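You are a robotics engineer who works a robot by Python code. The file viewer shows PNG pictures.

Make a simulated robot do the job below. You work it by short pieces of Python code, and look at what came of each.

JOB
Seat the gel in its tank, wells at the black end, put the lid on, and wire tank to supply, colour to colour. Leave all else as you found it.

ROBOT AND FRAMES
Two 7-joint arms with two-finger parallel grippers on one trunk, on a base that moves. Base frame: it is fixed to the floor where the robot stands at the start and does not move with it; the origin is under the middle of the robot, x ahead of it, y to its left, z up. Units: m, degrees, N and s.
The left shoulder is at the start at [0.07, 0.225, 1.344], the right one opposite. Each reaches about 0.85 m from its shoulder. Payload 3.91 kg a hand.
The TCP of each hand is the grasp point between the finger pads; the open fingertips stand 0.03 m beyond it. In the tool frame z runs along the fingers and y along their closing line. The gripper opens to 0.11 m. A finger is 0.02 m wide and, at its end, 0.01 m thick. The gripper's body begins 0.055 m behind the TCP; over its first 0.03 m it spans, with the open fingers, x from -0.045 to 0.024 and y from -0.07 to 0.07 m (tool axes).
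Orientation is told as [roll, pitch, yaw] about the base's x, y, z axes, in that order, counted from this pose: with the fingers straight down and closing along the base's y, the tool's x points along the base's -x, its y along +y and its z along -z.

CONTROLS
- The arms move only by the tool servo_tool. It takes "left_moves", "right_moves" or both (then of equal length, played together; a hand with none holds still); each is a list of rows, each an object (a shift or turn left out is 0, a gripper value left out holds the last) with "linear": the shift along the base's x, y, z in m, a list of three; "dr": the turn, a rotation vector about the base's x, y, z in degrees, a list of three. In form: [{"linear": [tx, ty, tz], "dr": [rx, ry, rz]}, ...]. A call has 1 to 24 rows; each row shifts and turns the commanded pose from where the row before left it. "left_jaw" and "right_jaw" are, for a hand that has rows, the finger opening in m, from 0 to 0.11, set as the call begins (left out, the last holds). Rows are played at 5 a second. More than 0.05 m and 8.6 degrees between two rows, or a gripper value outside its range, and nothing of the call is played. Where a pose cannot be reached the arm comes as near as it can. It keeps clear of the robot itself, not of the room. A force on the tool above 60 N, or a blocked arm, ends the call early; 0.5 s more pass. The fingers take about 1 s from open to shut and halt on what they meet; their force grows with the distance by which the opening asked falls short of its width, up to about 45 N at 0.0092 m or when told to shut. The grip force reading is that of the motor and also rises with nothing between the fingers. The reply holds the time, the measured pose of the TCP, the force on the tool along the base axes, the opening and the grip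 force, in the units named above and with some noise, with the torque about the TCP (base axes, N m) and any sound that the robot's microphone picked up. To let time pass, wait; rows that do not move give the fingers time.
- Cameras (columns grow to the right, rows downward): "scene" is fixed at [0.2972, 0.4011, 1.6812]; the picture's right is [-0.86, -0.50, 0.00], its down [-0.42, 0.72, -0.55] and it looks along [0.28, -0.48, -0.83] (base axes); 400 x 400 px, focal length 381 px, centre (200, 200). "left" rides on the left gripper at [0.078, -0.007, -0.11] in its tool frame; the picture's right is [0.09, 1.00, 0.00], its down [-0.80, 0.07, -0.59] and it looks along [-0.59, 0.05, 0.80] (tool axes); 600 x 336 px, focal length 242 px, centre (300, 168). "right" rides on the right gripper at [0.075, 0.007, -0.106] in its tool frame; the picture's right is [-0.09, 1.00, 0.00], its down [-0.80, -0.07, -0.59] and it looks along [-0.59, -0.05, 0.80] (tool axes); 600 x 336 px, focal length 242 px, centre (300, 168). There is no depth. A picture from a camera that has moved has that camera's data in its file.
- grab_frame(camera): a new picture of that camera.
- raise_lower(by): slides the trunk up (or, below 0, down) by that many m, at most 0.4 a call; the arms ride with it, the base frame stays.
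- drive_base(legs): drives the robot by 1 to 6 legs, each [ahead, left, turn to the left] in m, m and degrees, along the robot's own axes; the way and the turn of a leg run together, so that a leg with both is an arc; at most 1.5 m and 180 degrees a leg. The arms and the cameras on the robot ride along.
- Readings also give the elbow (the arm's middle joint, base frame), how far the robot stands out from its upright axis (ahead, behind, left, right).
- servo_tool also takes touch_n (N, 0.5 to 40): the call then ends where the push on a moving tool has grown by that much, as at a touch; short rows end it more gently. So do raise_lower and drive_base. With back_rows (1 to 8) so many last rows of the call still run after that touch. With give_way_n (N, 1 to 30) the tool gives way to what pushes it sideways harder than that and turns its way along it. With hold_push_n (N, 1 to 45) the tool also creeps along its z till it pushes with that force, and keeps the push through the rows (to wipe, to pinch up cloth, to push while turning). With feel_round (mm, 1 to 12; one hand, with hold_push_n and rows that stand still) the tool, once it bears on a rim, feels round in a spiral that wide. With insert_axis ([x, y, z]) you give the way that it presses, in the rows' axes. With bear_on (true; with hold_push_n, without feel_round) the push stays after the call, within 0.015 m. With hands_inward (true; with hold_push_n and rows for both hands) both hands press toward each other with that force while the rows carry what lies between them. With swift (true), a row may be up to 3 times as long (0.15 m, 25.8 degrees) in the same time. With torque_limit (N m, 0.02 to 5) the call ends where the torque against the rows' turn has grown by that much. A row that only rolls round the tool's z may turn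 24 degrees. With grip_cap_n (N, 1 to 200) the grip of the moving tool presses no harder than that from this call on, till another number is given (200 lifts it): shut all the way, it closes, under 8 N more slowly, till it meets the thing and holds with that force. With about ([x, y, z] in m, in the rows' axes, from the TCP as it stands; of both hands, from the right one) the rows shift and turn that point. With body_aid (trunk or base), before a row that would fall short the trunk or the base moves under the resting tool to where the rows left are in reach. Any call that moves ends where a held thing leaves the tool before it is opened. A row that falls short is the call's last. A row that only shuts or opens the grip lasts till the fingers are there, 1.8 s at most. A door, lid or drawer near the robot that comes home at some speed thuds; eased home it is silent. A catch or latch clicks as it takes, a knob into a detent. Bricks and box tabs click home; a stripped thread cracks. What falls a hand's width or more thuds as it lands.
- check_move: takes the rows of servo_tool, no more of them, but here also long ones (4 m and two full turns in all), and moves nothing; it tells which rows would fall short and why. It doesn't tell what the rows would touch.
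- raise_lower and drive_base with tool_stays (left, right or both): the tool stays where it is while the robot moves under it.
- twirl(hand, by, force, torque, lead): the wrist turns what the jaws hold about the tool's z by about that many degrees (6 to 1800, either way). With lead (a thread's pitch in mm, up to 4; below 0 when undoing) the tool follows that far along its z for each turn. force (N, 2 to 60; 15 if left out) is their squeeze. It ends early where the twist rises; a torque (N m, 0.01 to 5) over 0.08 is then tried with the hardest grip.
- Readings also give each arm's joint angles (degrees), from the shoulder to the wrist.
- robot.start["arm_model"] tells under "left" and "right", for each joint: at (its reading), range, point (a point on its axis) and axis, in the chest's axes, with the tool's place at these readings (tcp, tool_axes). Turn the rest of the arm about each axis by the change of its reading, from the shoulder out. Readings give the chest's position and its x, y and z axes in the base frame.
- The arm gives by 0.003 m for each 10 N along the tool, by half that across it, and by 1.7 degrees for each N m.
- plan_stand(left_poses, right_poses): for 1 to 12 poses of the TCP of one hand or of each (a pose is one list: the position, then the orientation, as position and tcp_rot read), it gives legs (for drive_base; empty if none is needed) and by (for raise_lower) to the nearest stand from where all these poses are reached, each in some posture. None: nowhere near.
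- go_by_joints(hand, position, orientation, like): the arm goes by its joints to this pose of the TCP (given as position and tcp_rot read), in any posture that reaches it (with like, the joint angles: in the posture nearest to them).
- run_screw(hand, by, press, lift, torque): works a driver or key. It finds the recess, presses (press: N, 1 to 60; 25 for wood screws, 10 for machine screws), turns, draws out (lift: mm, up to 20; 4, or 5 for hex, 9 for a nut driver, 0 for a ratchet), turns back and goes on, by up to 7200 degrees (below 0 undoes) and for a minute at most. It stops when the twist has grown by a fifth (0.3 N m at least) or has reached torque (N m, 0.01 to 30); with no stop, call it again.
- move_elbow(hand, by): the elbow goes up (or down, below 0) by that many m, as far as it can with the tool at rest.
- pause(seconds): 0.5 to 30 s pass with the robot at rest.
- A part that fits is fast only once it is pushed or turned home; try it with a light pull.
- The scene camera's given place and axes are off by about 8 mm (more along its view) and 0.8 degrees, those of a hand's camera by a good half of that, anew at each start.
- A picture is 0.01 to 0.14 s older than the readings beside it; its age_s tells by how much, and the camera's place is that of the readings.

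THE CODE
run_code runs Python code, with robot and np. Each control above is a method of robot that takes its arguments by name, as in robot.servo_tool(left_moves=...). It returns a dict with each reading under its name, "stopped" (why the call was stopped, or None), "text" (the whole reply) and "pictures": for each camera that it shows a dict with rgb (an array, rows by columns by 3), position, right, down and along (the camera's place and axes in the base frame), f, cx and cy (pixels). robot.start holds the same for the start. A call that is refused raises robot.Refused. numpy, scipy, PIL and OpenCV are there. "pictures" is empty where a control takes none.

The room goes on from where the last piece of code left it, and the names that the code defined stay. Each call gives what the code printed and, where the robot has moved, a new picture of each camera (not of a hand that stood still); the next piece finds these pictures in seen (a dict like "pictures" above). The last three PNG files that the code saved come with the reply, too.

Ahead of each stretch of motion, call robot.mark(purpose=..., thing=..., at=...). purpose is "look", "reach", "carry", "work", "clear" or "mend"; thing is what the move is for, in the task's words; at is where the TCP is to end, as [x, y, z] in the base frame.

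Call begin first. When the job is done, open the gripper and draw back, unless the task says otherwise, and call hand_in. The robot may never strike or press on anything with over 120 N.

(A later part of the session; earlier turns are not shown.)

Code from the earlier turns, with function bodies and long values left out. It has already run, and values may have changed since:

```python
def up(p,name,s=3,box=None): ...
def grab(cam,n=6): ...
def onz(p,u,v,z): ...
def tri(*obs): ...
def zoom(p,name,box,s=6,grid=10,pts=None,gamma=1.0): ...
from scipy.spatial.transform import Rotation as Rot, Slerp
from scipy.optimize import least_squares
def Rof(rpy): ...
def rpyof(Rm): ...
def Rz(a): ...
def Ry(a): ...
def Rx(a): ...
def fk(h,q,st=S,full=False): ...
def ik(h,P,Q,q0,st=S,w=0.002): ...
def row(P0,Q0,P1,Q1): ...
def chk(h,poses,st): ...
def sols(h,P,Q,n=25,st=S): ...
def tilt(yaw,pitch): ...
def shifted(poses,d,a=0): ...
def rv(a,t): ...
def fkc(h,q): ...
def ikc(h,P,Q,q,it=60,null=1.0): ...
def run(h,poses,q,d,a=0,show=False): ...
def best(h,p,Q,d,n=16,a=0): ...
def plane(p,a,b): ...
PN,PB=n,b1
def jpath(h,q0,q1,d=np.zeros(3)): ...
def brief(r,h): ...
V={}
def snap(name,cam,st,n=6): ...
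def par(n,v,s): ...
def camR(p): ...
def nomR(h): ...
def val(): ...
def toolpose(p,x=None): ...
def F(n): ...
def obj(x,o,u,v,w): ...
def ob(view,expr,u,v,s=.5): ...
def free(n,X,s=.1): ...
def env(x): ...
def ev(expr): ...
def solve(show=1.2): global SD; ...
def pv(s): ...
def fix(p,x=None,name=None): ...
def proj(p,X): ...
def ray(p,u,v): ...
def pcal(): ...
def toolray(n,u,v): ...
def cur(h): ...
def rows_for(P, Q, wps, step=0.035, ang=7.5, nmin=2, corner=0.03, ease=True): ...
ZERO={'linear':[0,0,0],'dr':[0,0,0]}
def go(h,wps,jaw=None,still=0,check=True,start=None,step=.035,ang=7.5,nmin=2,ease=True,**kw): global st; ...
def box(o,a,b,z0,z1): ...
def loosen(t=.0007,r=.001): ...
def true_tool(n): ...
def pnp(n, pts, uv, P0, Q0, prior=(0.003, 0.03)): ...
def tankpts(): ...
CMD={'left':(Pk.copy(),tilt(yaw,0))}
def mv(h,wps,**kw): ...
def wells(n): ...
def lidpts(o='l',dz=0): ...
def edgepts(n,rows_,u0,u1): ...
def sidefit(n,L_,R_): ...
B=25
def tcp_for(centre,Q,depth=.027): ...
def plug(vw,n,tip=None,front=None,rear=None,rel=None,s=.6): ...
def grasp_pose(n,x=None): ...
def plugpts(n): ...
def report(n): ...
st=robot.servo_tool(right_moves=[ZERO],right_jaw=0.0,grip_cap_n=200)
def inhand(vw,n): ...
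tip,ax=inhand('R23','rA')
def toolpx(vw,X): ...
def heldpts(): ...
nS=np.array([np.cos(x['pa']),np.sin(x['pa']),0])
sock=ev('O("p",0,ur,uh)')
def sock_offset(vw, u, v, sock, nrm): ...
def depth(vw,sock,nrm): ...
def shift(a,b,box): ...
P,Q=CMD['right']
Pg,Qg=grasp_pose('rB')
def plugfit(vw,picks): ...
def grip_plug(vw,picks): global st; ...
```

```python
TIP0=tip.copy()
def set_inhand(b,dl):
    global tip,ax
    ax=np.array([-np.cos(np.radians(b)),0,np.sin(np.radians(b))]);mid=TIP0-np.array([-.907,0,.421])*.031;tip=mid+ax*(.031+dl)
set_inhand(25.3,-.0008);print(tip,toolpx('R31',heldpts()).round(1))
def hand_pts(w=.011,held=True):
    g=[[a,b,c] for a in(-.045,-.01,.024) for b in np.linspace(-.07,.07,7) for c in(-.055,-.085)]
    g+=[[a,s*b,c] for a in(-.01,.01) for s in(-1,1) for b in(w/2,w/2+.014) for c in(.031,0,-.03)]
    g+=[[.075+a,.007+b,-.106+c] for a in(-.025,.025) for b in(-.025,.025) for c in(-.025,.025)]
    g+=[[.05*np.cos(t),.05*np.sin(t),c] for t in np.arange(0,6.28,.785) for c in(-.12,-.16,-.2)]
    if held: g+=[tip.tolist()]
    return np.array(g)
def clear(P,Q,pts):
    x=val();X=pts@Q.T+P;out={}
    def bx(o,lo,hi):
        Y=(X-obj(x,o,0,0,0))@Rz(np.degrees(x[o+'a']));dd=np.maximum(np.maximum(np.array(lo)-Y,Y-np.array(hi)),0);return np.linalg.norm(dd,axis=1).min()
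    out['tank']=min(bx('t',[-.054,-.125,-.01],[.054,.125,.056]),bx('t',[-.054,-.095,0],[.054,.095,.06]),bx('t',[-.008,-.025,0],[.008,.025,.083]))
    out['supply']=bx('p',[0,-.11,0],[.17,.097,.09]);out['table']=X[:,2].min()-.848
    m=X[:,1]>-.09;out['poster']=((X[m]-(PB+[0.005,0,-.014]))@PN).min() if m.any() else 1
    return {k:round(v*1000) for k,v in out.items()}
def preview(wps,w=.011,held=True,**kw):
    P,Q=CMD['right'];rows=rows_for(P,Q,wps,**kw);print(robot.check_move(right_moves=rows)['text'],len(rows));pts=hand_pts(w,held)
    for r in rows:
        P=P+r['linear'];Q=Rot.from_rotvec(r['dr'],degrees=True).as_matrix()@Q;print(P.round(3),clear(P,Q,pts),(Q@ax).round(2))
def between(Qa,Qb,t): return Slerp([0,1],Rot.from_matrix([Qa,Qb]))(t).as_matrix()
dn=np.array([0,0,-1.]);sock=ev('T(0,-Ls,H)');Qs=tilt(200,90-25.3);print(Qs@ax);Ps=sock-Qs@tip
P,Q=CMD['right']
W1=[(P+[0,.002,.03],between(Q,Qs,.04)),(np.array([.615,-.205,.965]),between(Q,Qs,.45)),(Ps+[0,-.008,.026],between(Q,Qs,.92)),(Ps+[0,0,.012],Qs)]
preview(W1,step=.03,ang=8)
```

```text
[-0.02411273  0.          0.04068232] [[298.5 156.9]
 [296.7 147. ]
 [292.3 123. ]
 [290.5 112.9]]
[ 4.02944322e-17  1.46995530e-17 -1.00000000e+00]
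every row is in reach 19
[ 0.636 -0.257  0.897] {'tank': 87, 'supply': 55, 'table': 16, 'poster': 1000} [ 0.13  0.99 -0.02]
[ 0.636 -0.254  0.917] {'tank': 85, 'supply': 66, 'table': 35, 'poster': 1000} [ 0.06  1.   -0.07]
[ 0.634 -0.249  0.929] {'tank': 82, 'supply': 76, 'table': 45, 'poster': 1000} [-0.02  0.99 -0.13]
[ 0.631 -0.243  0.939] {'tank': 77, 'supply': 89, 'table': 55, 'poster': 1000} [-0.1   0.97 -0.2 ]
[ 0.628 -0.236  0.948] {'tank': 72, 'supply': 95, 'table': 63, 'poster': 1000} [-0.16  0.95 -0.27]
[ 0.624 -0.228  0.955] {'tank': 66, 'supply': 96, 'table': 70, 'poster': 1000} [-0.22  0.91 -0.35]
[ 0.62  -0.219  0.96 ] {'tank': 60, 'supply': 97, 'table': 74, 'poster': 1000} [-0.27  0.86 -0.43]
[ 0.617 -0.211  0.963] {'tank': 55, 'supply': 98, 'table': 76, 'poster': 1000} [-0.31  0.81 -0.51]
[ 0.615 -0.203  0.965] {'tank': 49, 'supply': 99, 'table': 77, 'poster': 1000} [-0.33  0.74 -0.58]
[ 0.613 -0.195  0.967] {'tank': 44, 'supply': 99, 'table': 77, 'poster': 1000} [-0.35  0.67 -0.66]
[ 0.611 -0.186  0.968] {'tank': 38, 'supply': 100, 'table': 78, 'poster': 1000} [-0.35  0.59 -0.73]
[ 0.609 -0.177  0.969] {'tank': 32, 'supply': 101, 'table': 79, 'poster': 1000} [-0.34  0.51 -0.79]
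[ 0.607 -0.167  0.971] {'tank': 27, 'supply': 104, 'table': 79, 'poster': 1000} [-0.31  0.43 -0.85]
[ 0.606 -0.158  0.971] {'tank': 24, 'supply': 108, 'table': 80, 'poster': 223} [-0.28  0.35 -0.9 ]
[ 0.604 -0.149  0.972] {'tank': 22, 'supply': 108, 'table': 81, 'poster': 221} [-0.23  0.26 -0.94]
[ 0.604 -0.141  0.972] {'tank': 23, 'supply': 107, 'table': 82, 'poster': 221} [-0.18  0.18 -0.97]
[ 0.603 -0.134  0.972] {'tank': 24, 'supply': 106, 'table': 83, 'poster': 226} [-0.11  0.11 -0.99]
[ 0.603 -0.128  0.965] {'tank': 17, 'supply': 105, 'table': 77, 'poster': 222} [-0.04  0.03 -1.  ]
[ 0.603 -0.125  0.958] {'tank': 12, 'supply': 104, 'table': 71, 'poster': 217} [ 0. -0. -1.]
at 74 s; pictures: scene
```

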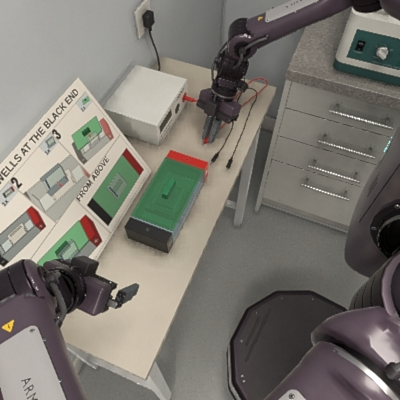

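```python
Qs=tilt(228,90-25.3);Ps=sock-Qs@tip;P,Q=CMD['right']
W1=[(P+[0,.002,.03],between(Q,Qs,.04)),(np.array([.618,-.21,.965]),between(Q,Qs,.45)),(Ps+[0,-.008,.026],between(Q,Qs,.92)),(Ps+[0,0,.012],Qs)]
rows=rows_for(P,Q,W1,step=.03,ang=8.2);print(len(rows),robot.check_move(right_moves=rows)['text'])
def minclear(wps,w=.011,held=True,**kw):
    P,Q=CMD['right'];rows=rows_for(P,Q,wps,**kw);pts=hand_pts(w,held);m={}
    for r in rows:
        P=P+r['linear'];Q=Rot.from_rotvec(r['dr'],degrees=True).as_matrix()@Q
        for k,v in clear(P,Q,pts).items(): m[k]=min(m.get(k,999),v)
    print('clearance mm',m);return m
m=minclear(W1,step=.03,ang=8.2);print(clear(Ps+dn*.0144,Qs,hand_pts(.016,False)))
assert min(m.values())>=8
robot.mark(purpose='carry',thing='red lead, tank plug',at=Ps.tolist())
r=mv('right',W1,step=.03,ang=8.2)
if r:
    snap('R32','right',st);snap('S32','scene',st);snap('L32','left',st)
    zoom(V['R32'],'a.png',(250,100,350,200),12,grid=5,pts=np.r_[toolpx('R32',heldpts()),[proj(F('R32'),sock)]],gamma=.8)
    zoom(V['S32'],'b.png',(130,60,290,210),7)
    zoom(V['L32'],'c.png',(250,150,340,200),12,grid=5,pts=[proj(F('L32'),sock)])
```

```text
21 every row is in reach
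clearance mm {'tank': 12, 'supply': 55, 'table': 16, 'poster': 999}
{'tank': 0, 'supply': 97, 'table': 62, 'poster': 1000}
right stopped: None | pos [0.6115, -0.136, 0.9602] rot [-1.2, 64.8, -133.1] F [0.6, 0.2, -0.2] T [-0.02, 0.01, 0.01] w 0.0102 g 44.8 q [72.8, 58.6, -125.4, 102.8, 21.4, 0.2, -110.2]
    right joints allow a turn about the tool's z of : [300.0, -70.0]
  rows 21 now [ 0.6109 -0.1368  0.959 ] [  -0.94   64.68 -132.81] err mm [ 0.4 -0.7  0.5] deg [0.26 0.31 0.05]
at 79 s; pictures: scene, right, a.png, b.png, c.png
```

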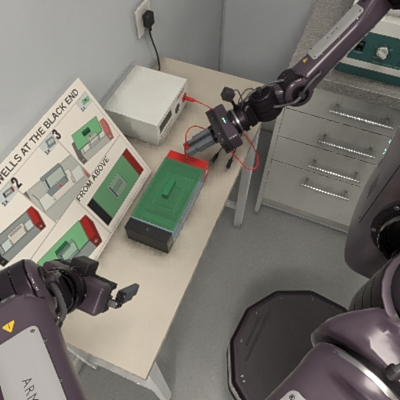

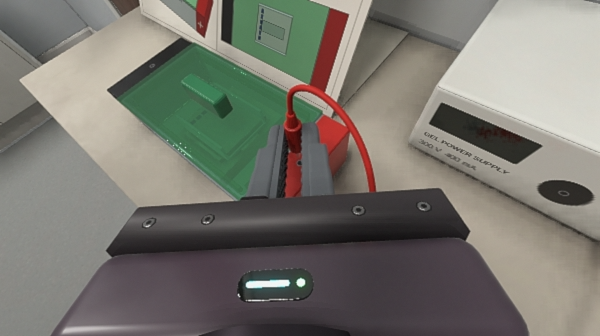

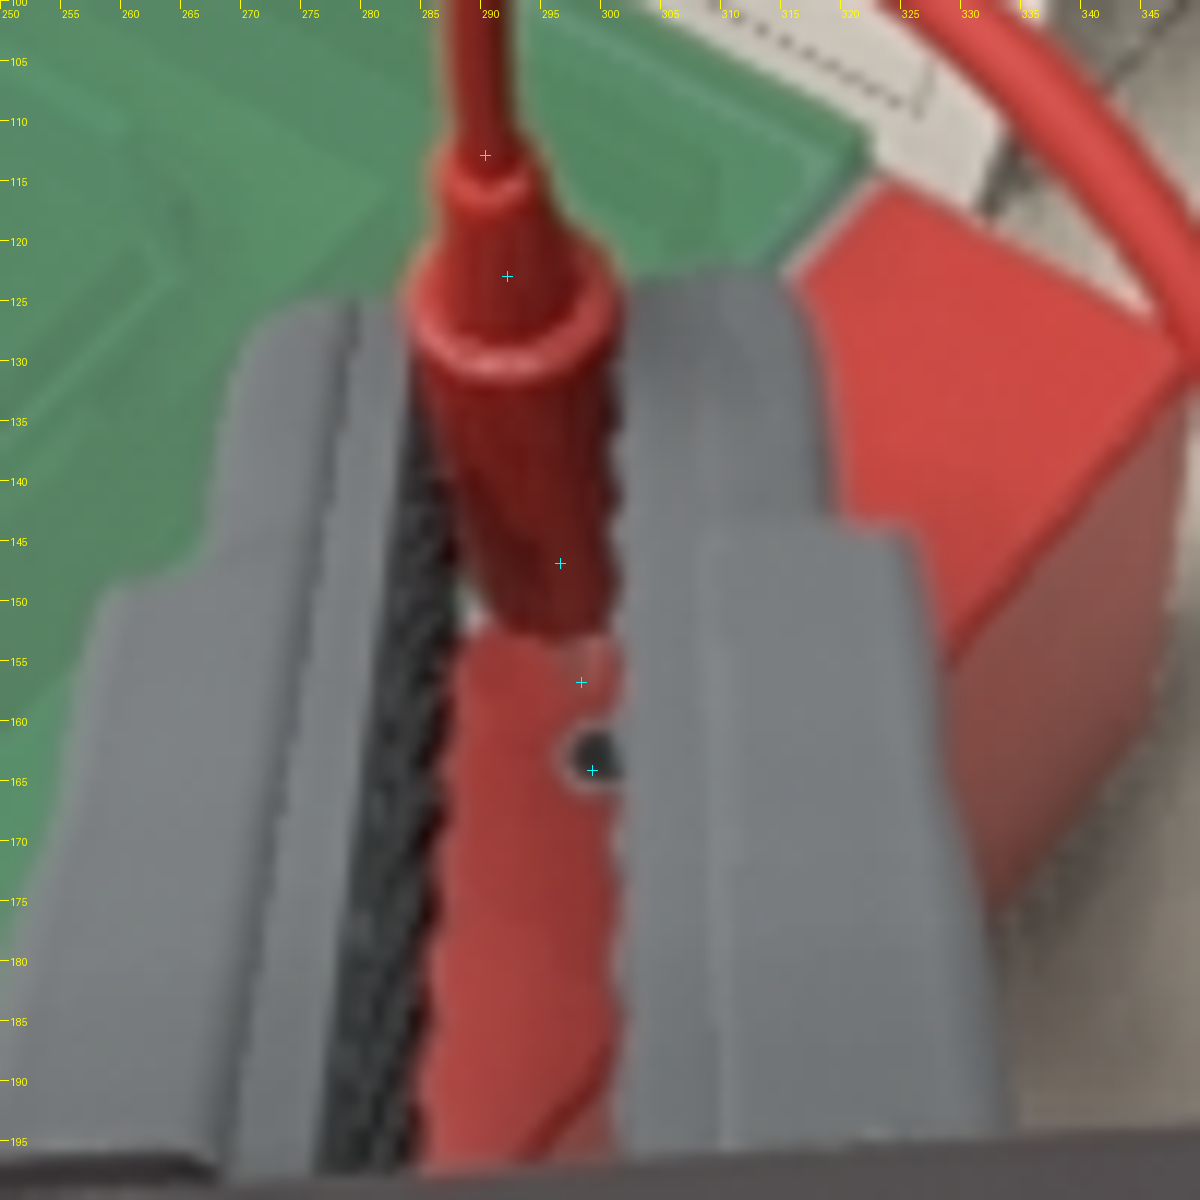

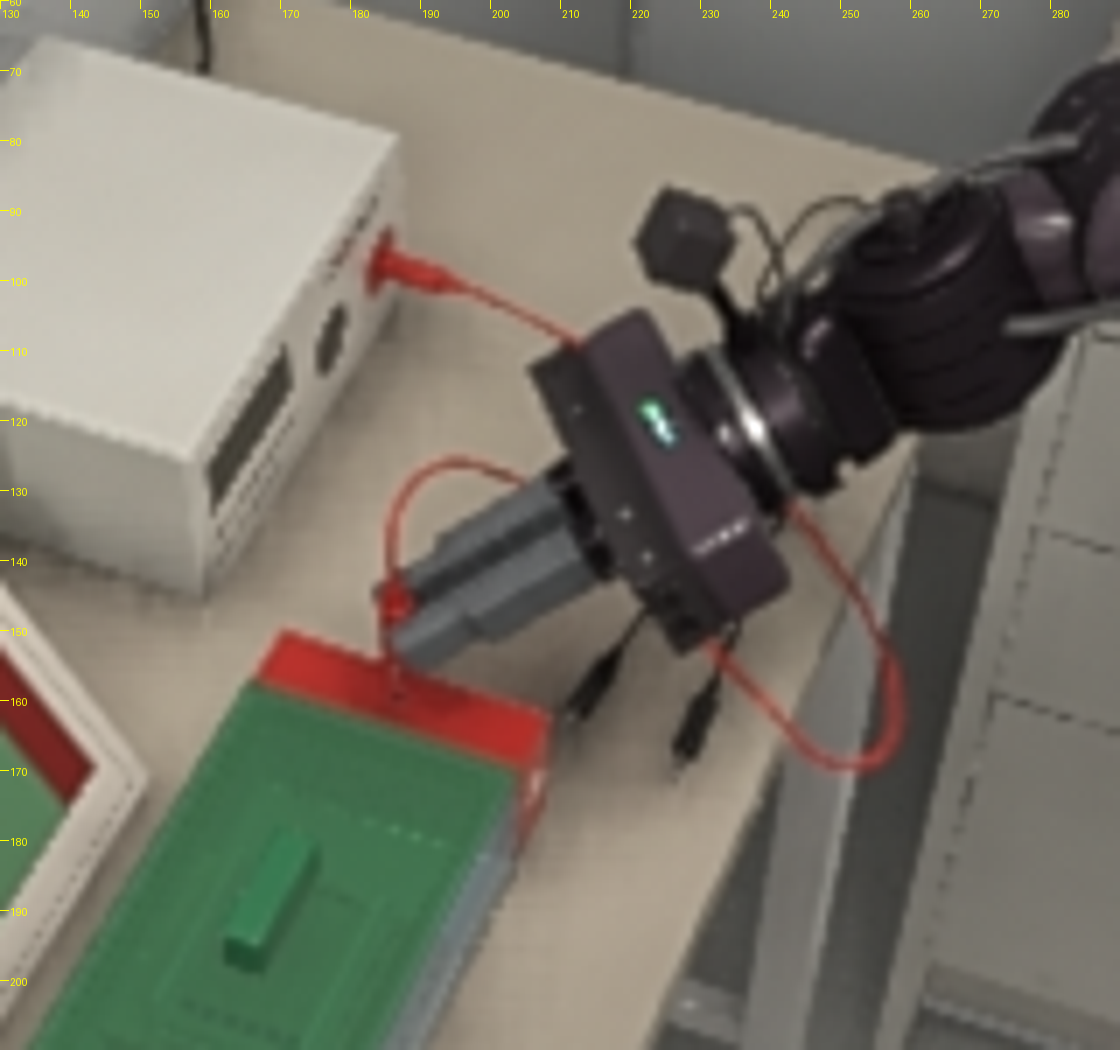

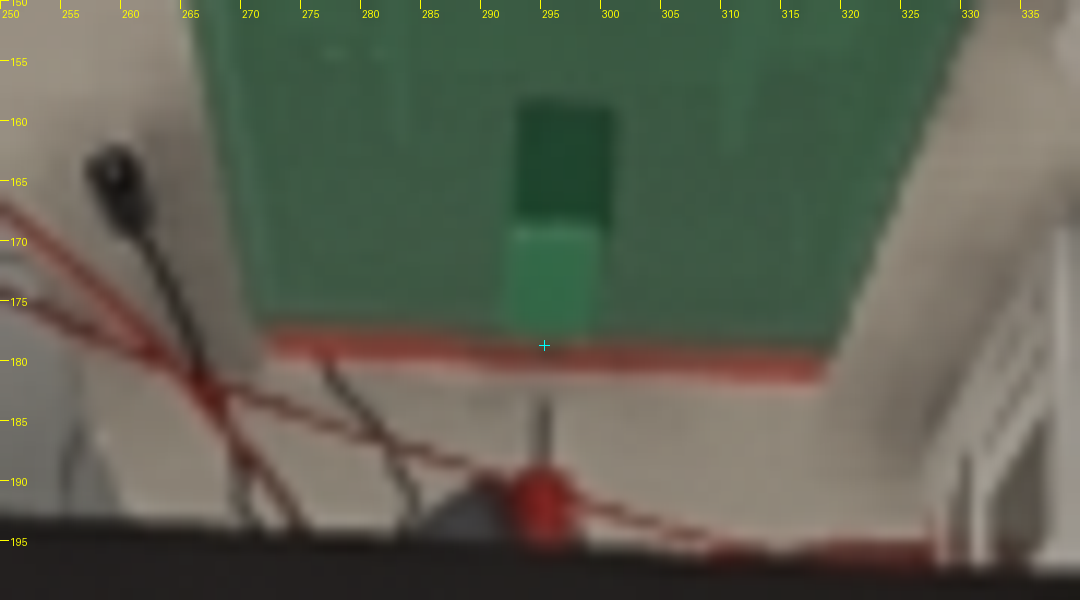

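```python
al,lat=sock_offset('R32',299.7,162.9,sock,dn)
x=val();pts=hand_pts(.016,False);X=pts@Qs.T+Ps+dn*.0144;Y=(X-obj(x,'t',0,0,x['H']))@Rz(np.degrees(x['ta']))
for p_,y in zip(pts,Y):
    if y[2]<.012 and abs(y[0])<.06 and abs(y[1])<.13: print(p_.round(3),(y*1000).round(1))
```

```text
gap 12.5 lateral mm [0.9 1.3 0. ] axis [-0.005  0.005 -1.   ]
[-0.01  -0.008  0.031] [  -7.3 -105.2    2.5]
[-0.01  -0.022  0.031] [-16.4 -94.6   2.5]
[-0.01   0.008  0.031] [   3.1 -117.3    2.5]
[-0.01   0.022  0.031] [  12.3 -127.9    2.5]
at 79 s; pictures: none, as the robot has not moved
```

```python
P,Q=CMD['right'];lat=np.array([.0007,.0012,0])
robot.mark(purpose='work',thing='red lead, tank plug',at=(P+dn*.027).tolist())
mv('right',[(P+lat+dn*.006,Q),(P+lat+dn*.029,Q)],nmin=10,ease=False,touch_n=8)
snap('R33','right',st);depth('R33',sock,dn)
zoom(V['R33'],'a.png',(250,90,370,200),10,grid=5,pts=np.r_[toolpx('R33',heldpts()),[proj(F('R33'),sock)]],gamma=.8)
```

```text
right stopped: stopped in row 7 (right hand): the force on the tool changed by as much as was asked; the commanded pose now lies on the row's line, as far along as the tool got | pos [0.6127, -0.1357, 0.9465] rot [0.0, 65.0, -132.1] F [-0.3, -0.6, 2.3] T [0.01, 0.0, -0.05] w 0.0102 g 44.6 q [70.6, 57.0, -125.0, 100.4, 23.3, 0.6, -110.9]
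    right joints allow a turn about the tool's z of : [300.0, -70.0]
    stopped in row 7 (right hand) : the force on the tool changed by as much as was asked; the commanded pose now lies on the row's line, as far along as the tool got
  rows 10 now [ 0.6107 -0.1354  0.9475] [ 1.0000e-01  6.5150e+01 -1.3184e+02] err mm [-0.4 -0.5 18. ] deg [ 0.31 -0.33  0.07]
tip depth mm -1.2 -0.2 lat [0.5 0.9 0. ] [2.4 0.5 0. ]
at 81 s; pictures: scene, right, a.png
```

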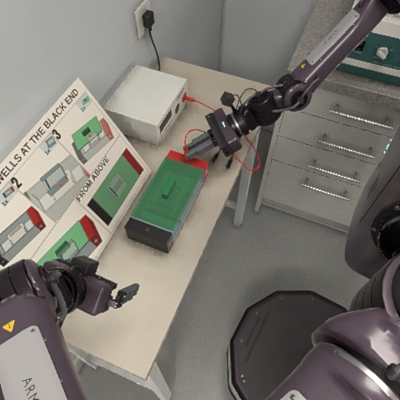

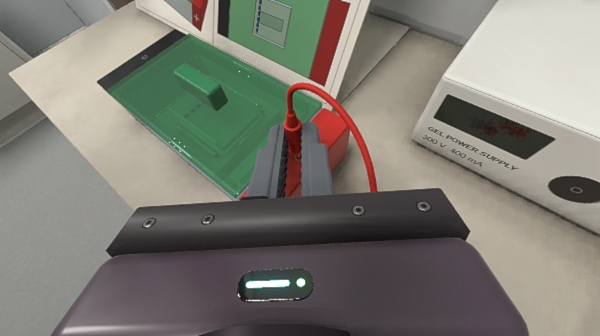

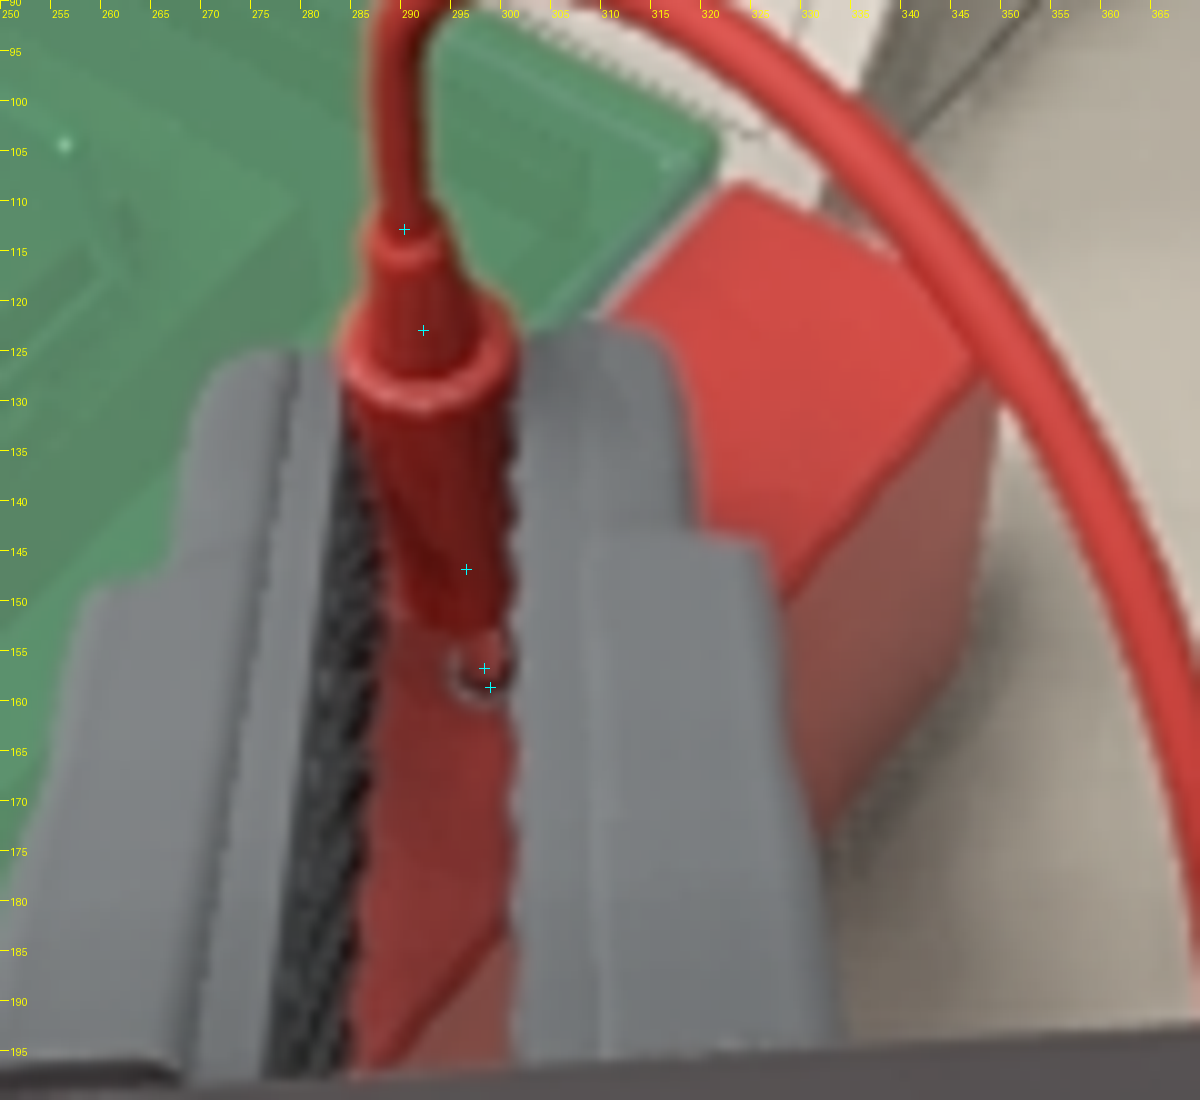

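```python
st=robot.servo_tool(right_moves=[ZERO]*5,hold_push_n=18,feel_round=3,insert_axis=[0,0,-1]);brief(st,'right')
snap('R34','right',st);depth('R34',sock,dn)
zoom(V['R34'],'a.png',(250,90,370,200),10,grid=5,pts=np.r_[toolpx('R34',heldpts()),[proj(F('R34'),sock)]],gamma=.8)
```

```text
right stopped: stopped in row 5 (right hand): it sank and bears again, or is held from two sides; the commanded pose is now the measured one | pos [0.6101, -0.1377, 0.9297] rot [-0.2, 74.3, -132.2] F [0.4, 0.4, 1.9] T [0.04, -0.02, 0.01] w 0.0101 g 45.2 q [60.4, 53.2, -122.8, 91.8, 37.6, 7.6, -112.0]
    left_mean force : [-0.04, 0.0, -0.04]
    right_mean force : [-0.91, -1.47, 9.43]
    right joints allow a turn about the tool's z of : [360.0, -70.0]
    the right tool went since the first touch : [-0.0017, -0.002, -0.0119]
    heard : snap
    stopped in row 5 (right hand) : it sank and bears again, or is held from two sides; the commanded pose is now the measured one
tip depth mm 12.5 11.8 lat [2.5 2.4 0. ] [3.7 3.  0. ]
at 87 s; pictures: scene, right, a.png
```

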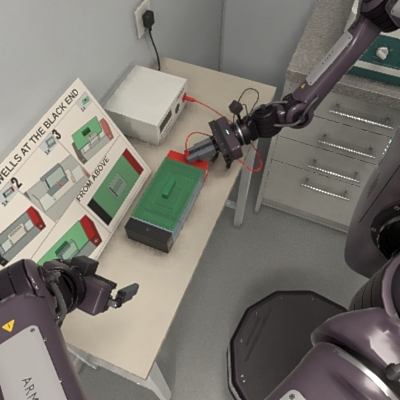

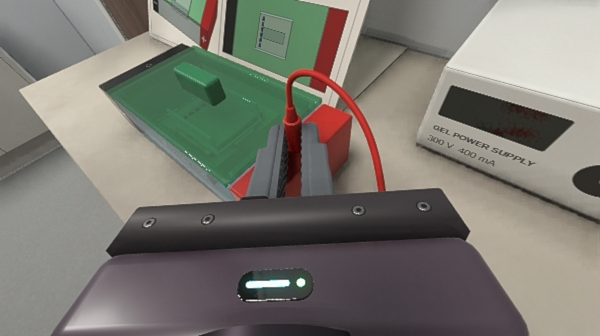

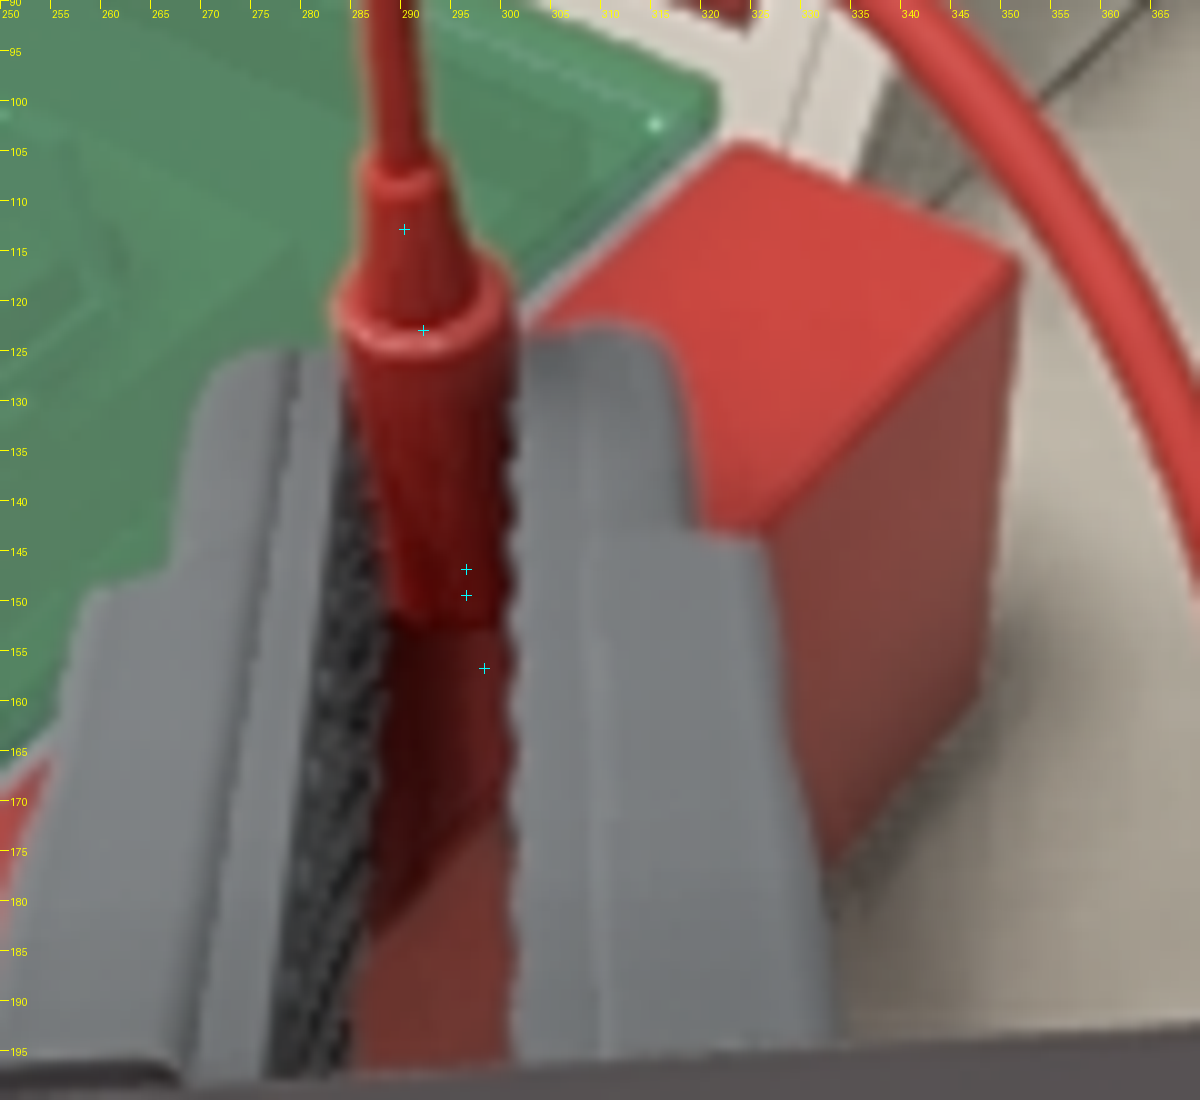

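```python
CMD['right']=cur('right');P,Q=CMD['right']
print(clear(P,Q,hand_pts(.0101,False)))
snap('S34','scene',st);print('tank shift px',shift('S20','S34',(120,195,185,258)))
mv('right',[(P+[0,0,.0028],Q)],nmin=3,ease=False,still=3)
snap('R35','right',st,3);snap('S35','scene',st);print('block in view px',shift('R34','R35',(322,108,352,160)),'supply in view',shift('R34','R35',(430,80,560,170)),'tank shift px',shift('S20','S35',(120,195,185,258)))
```

```text
{'tank': 2, 'supply': 101, 'table': 52, 'poster': 1000}
tank shift px (array([-0.03, -0.01], dtype=float32), 1.0)
right stopped: None | pos [0.6083, -0.1382, 0.93] rot [-0.2, 73.9, -132.3] F [-1.1, 0.2, -5.9] T [-0.1, 0.13, 0.03] w 0.0101 g 45.2 q [60.9, 53.5, -123.0, 92.4, 36.9, 7.3, -112.1]
    left_mean force : [0.27, 0.01, -0.41]
    right_mean force : [-0.29, 0.75, -5.72]
    right joints allow a turn about the tool's z of : [360.0, -70.0]
  rows 6 now [ 0.6096 -0.139   0.9302] [   0.43   73.94 -131.59] err mm [ 0.9 -0.7 -1.6] deg [-0.44  0.24  0.01]
block in view px (array([-0.06,  0.09], dtype=float32), 0.992) supply in view (array([-0.32,  0.1 ], dtype=float32), 0.995) tank shift px (array([-0.  , -0.01], dtype=float32), 1.0)
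at 88 s; pictures: scene
```

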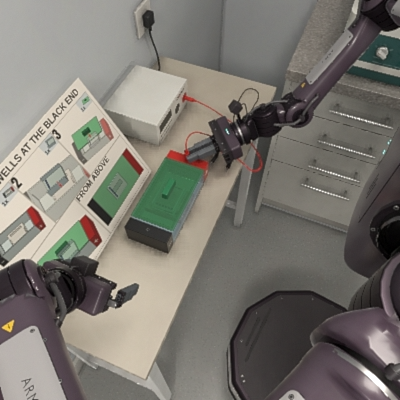

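```python
P,Q=CMD['right'];back=-Q[:,2]
robot.mark(purpose='clear',thing='red lead, tank plug',at=(P+back*.03).tolist())
mv('right',[(P+[0,0,-.0015],Q)],nmin=1,ease=False,still=3,jaw=.016)
assert st['right_width']>.0135
P,Q=CMD['right'];Pg,Qg=grasp_pose('bA')
W2=[(P+back*.025+[0,0,.008],Q),(np.array([.575,-.19,.975]),between(Q,Qg,.35)),(Pg+[-.008,-.008,.075],Qg)]
m=minclear(W2,w=.016,held=False,step=.025,ang=8.2)
robot.mark(purpose='reach',thing='black lead, supply plug',at=Pg.tolist())
r=mv('right',W2,step=.025,ang=8.2)
if r:
    snap('R36','right',st);snap('S36','scene',st);snap('L36','left',st)
    zoom(V['R36'],'a.png',(150,0,450,200),5,pts=proj(F('R36'),plugpts('bA')+plugpts('bB')))
    zoom(V['S36'],'b.png',(130,60,290,210),7)
```

```text
right stopped: None | pos [0.6104, -0.1392, 0.9301] rot [0.2, 74.3, -131.8] F [0.9, 0.6, -0.4] T [-0.03, 0.01, 0.0] w 0.0162 g 0.1 q [60.6, 53.3, -122.8, 91.9, 37.4, 7.6, -112.0]
    left_mean force : [0.09, -0.2, 0.15]
    right_mean force : [-0.09, 0.02, -0.56]
    right joints allow a turn about the tool's z of : [360.0, -70.0]
  rows 4 now [ 0.6093 -0.1376  0.9301] [   0.61   74.34 -131.28] err mm [ 0.5  0.7 -0.1] deg [-0.17 -0.06  0.15]
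clearance mm {'tank': 11, 'supply': 105, 'table': 61, 'poster': 999}
right stopped: None | pos [0.5812, -0.2173, 0.957] rot [0.2, -25.5, 89.9] F [0.2, -0.2, -0.4] T [0.03, -0.03, -0.01] w 0.0162 g 0.0 q [75.9, 57.4, -97.2, 92.8, -56.6, 12.6, 34.9]
    right joints allow a turn about the tool's z of : [140.0, -220.0]
  rows 21 now [ 0.5811 -0.2181  0.9556] [ 4.00e-02 -2.55e+01  9.02e+01] err mm [ 1.4 -0.3 -0.4] deg [0.5  0.04 0.24]
at 94 s; pictures: scene, right, a.png, b.png
```

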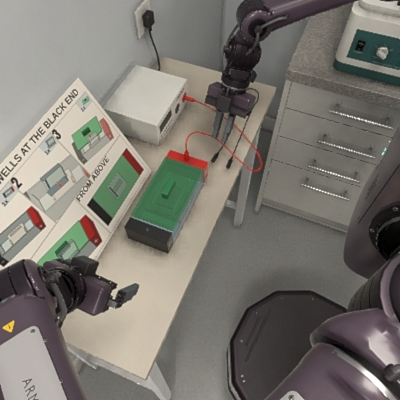

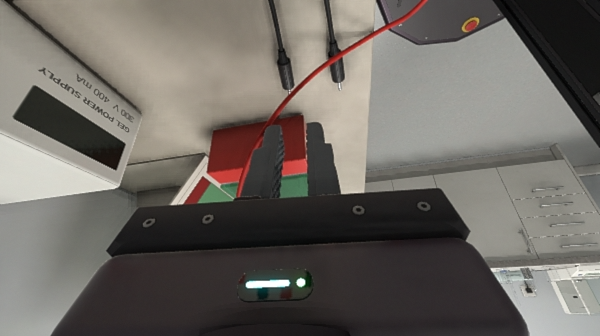

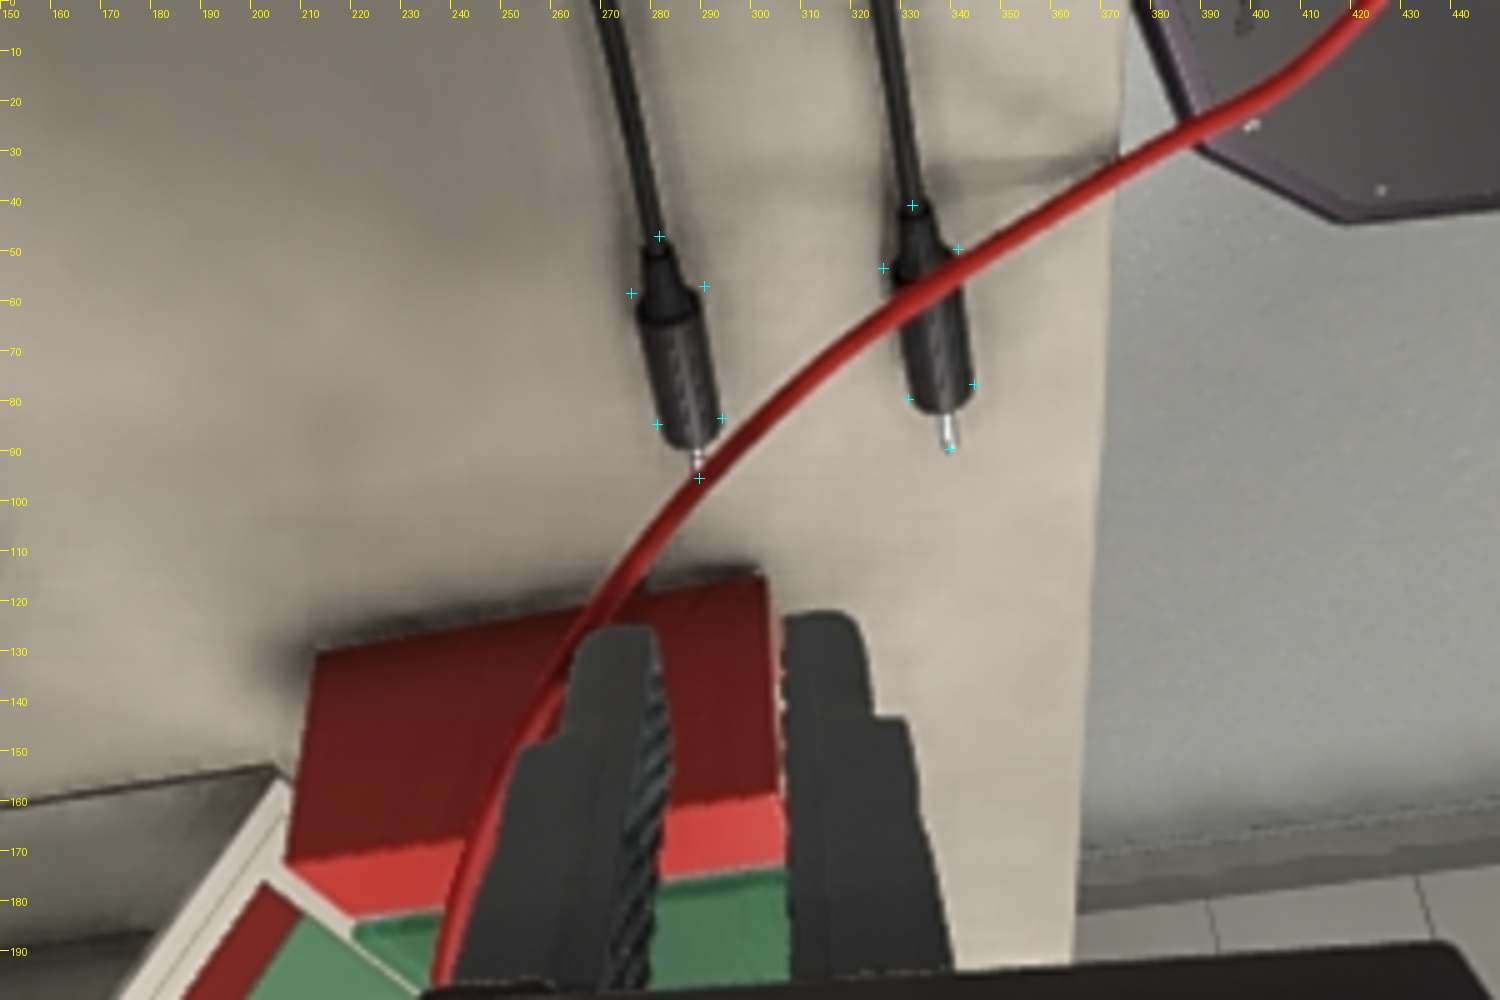

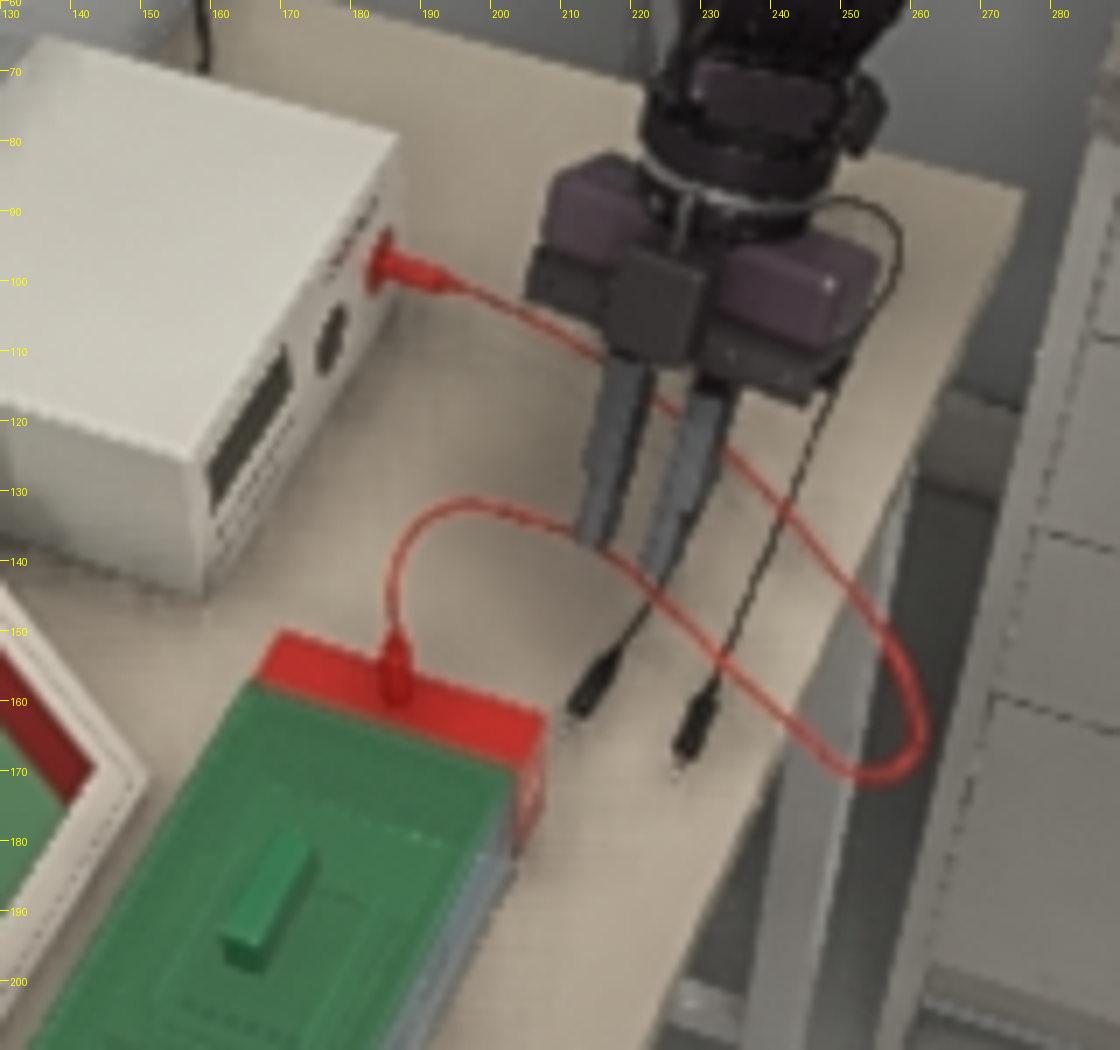

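```python
from scipy.interpolate import splprep,splev
def curve(pts,n=300):
    pts=np.array(pts,float);t,_=splprep(pts.T,s=0,k=3);return np.array(splev(np.linspace(0,1,n),t)).T
Sx=curve([(186.3,150),(186.3,141),(189.5,134.5),(197,131.8),(205,134),(213,137),(221,142.8),(228,149.5),(236,157),(243,163.5),(249,169.5),(255,171),(260.5,167.5),(262,162),(259,154),(252,144.5),(242,133),(233,124)])
Rp=[(238.5,196),(243,175),(253,148),(266,126),(278,109),(292,92),(312,73),(335,57),(360,42),(385,28),(405,17),(424,1)]
cS,cR=F('S36'),F('R36');out=[]
for u,v in Rp:
    o,dd=ray(cR,u,v);ts=np.linspace(.1,.33,400);X=o+ts[:,None]*dd;px=proj(cS,X)
    D=np.linalg.norm(px[:,None]-Sx[None,:220],axis=2);i,j=np.unravel_index(D.argmin(),D.shape);out.append(X[i]);print((u,v),X[i].round(3),D[i,j].round(1),Sx[j].round(0))
STR=np.array(out)
zoom(V['L36'],'c.png',(200,140,340,200),9,grid=5,pts=proj(F('L36'),STR))
```

```text
(238.5, 196) [ 0.628 -0.175  0.957] 0.1 [198. 132.]
(243, 175) [ 0.622 -0.186  0.945] 0.1 [202. 133.]
(253, 148) [ 0.612 -0.199  0.931] 0.1 [208. 135.]
(266, 126) [ 0.601 -0.208  0.92 ] 0.1 [214. 137.]
(278, 109) [ 0.592 -0.214  0.91 ] 0.1 [218. 140.]
(292, 92) [ 0.581 -0.218  0.899] 0.1 [222. 143.]
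(312, 73) [ 0.566 -0.22   0.884] 0.2 [227. 148.]
(335, 57) [ 0.548 -0.221  0.871] 0.2 [233. 154.]
(360, 42) [ 0.528 -0.222  0.858] 0.1 [239. 159.]
(385, 28) [ 0.506 -0.222  0.844] 0.2 [245. 166.]
(405, 17) [ 0.489 -0.223  0.834] 0.1 [251. 170.]
(424, 1) [ 0.476 -0.232  0.831] 0.1 [256. 171.]
at 94 s; pictures: c.png
```

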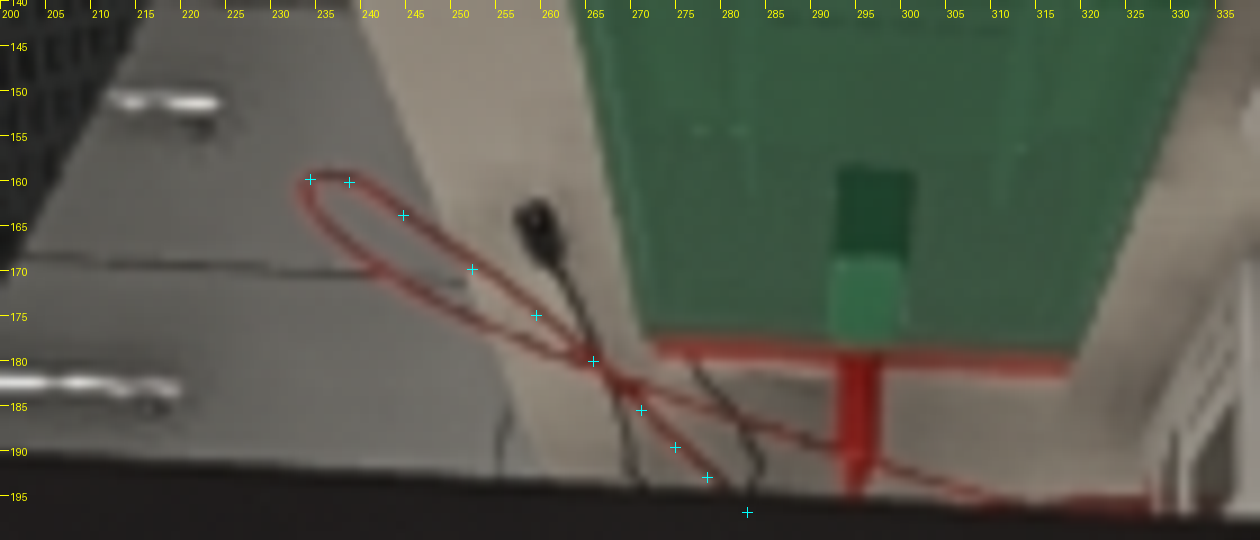

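```python
Pg,Qg=plugfit('R36',np.array([(289.8,96),(288,85),(283.6,60),(281.6,49)]));print(Pg)
Pg,Qg=grasp_pose('bA');print(Pg)
W3=[(np.array([.584,-.258,.942]),Qg),(np.array([.5872,-.248,.898]),Qg),(Pg+[0,-.002,.009],Qg)]
minclear(W3,w=.026,held=False,step=.02)
r=mv('right',W3,step=.02,jaw=.026)
snap('R37','right',st);snap('S37','scene',st)
zoom(V['R37'],'a.png',(230,50,400,200),8,pts=proj(F('R37'),plugpts('bA')+plugpts('bB')),gamma=.8)
zoom(V['S37'],'b.png',(130,60,290,210),7)
```

```text
plug [ 0.5879 -0.1965] 90.3 px 0.7
[ 0.58794387 -0.20850001  0.88102269]
[ 0.58765189 -0.20981572  0.88102269]
clearance mm {'tank': 51, 'supply': 90, 'table': 10, 'poster': 999}
right stopped: None | pos [0.5891, -0.2099, 0.8894] rot [0.1, -25.1, 90.0] F [0.1, -0.4, -0.1] T [0.01, 0.03, 0.02] w 0.0259 g 0.0 q [68.5, 50.9, -98.0, 83.1, -50.9, 11.3, 30.8]
    right joints allow a turn about the tool's z of : [150.0, -220.0]
  rows 8 now [ 0.5883 -0.2104  0.8895] [-6.000e-02 -2.506e+01  9.017e+01] err mm [ 0.7  1.4 -0.6] deg [ 0.06 -0.05  0.17]
at 96 s; pictures: scene, right, a.png, b.png
```

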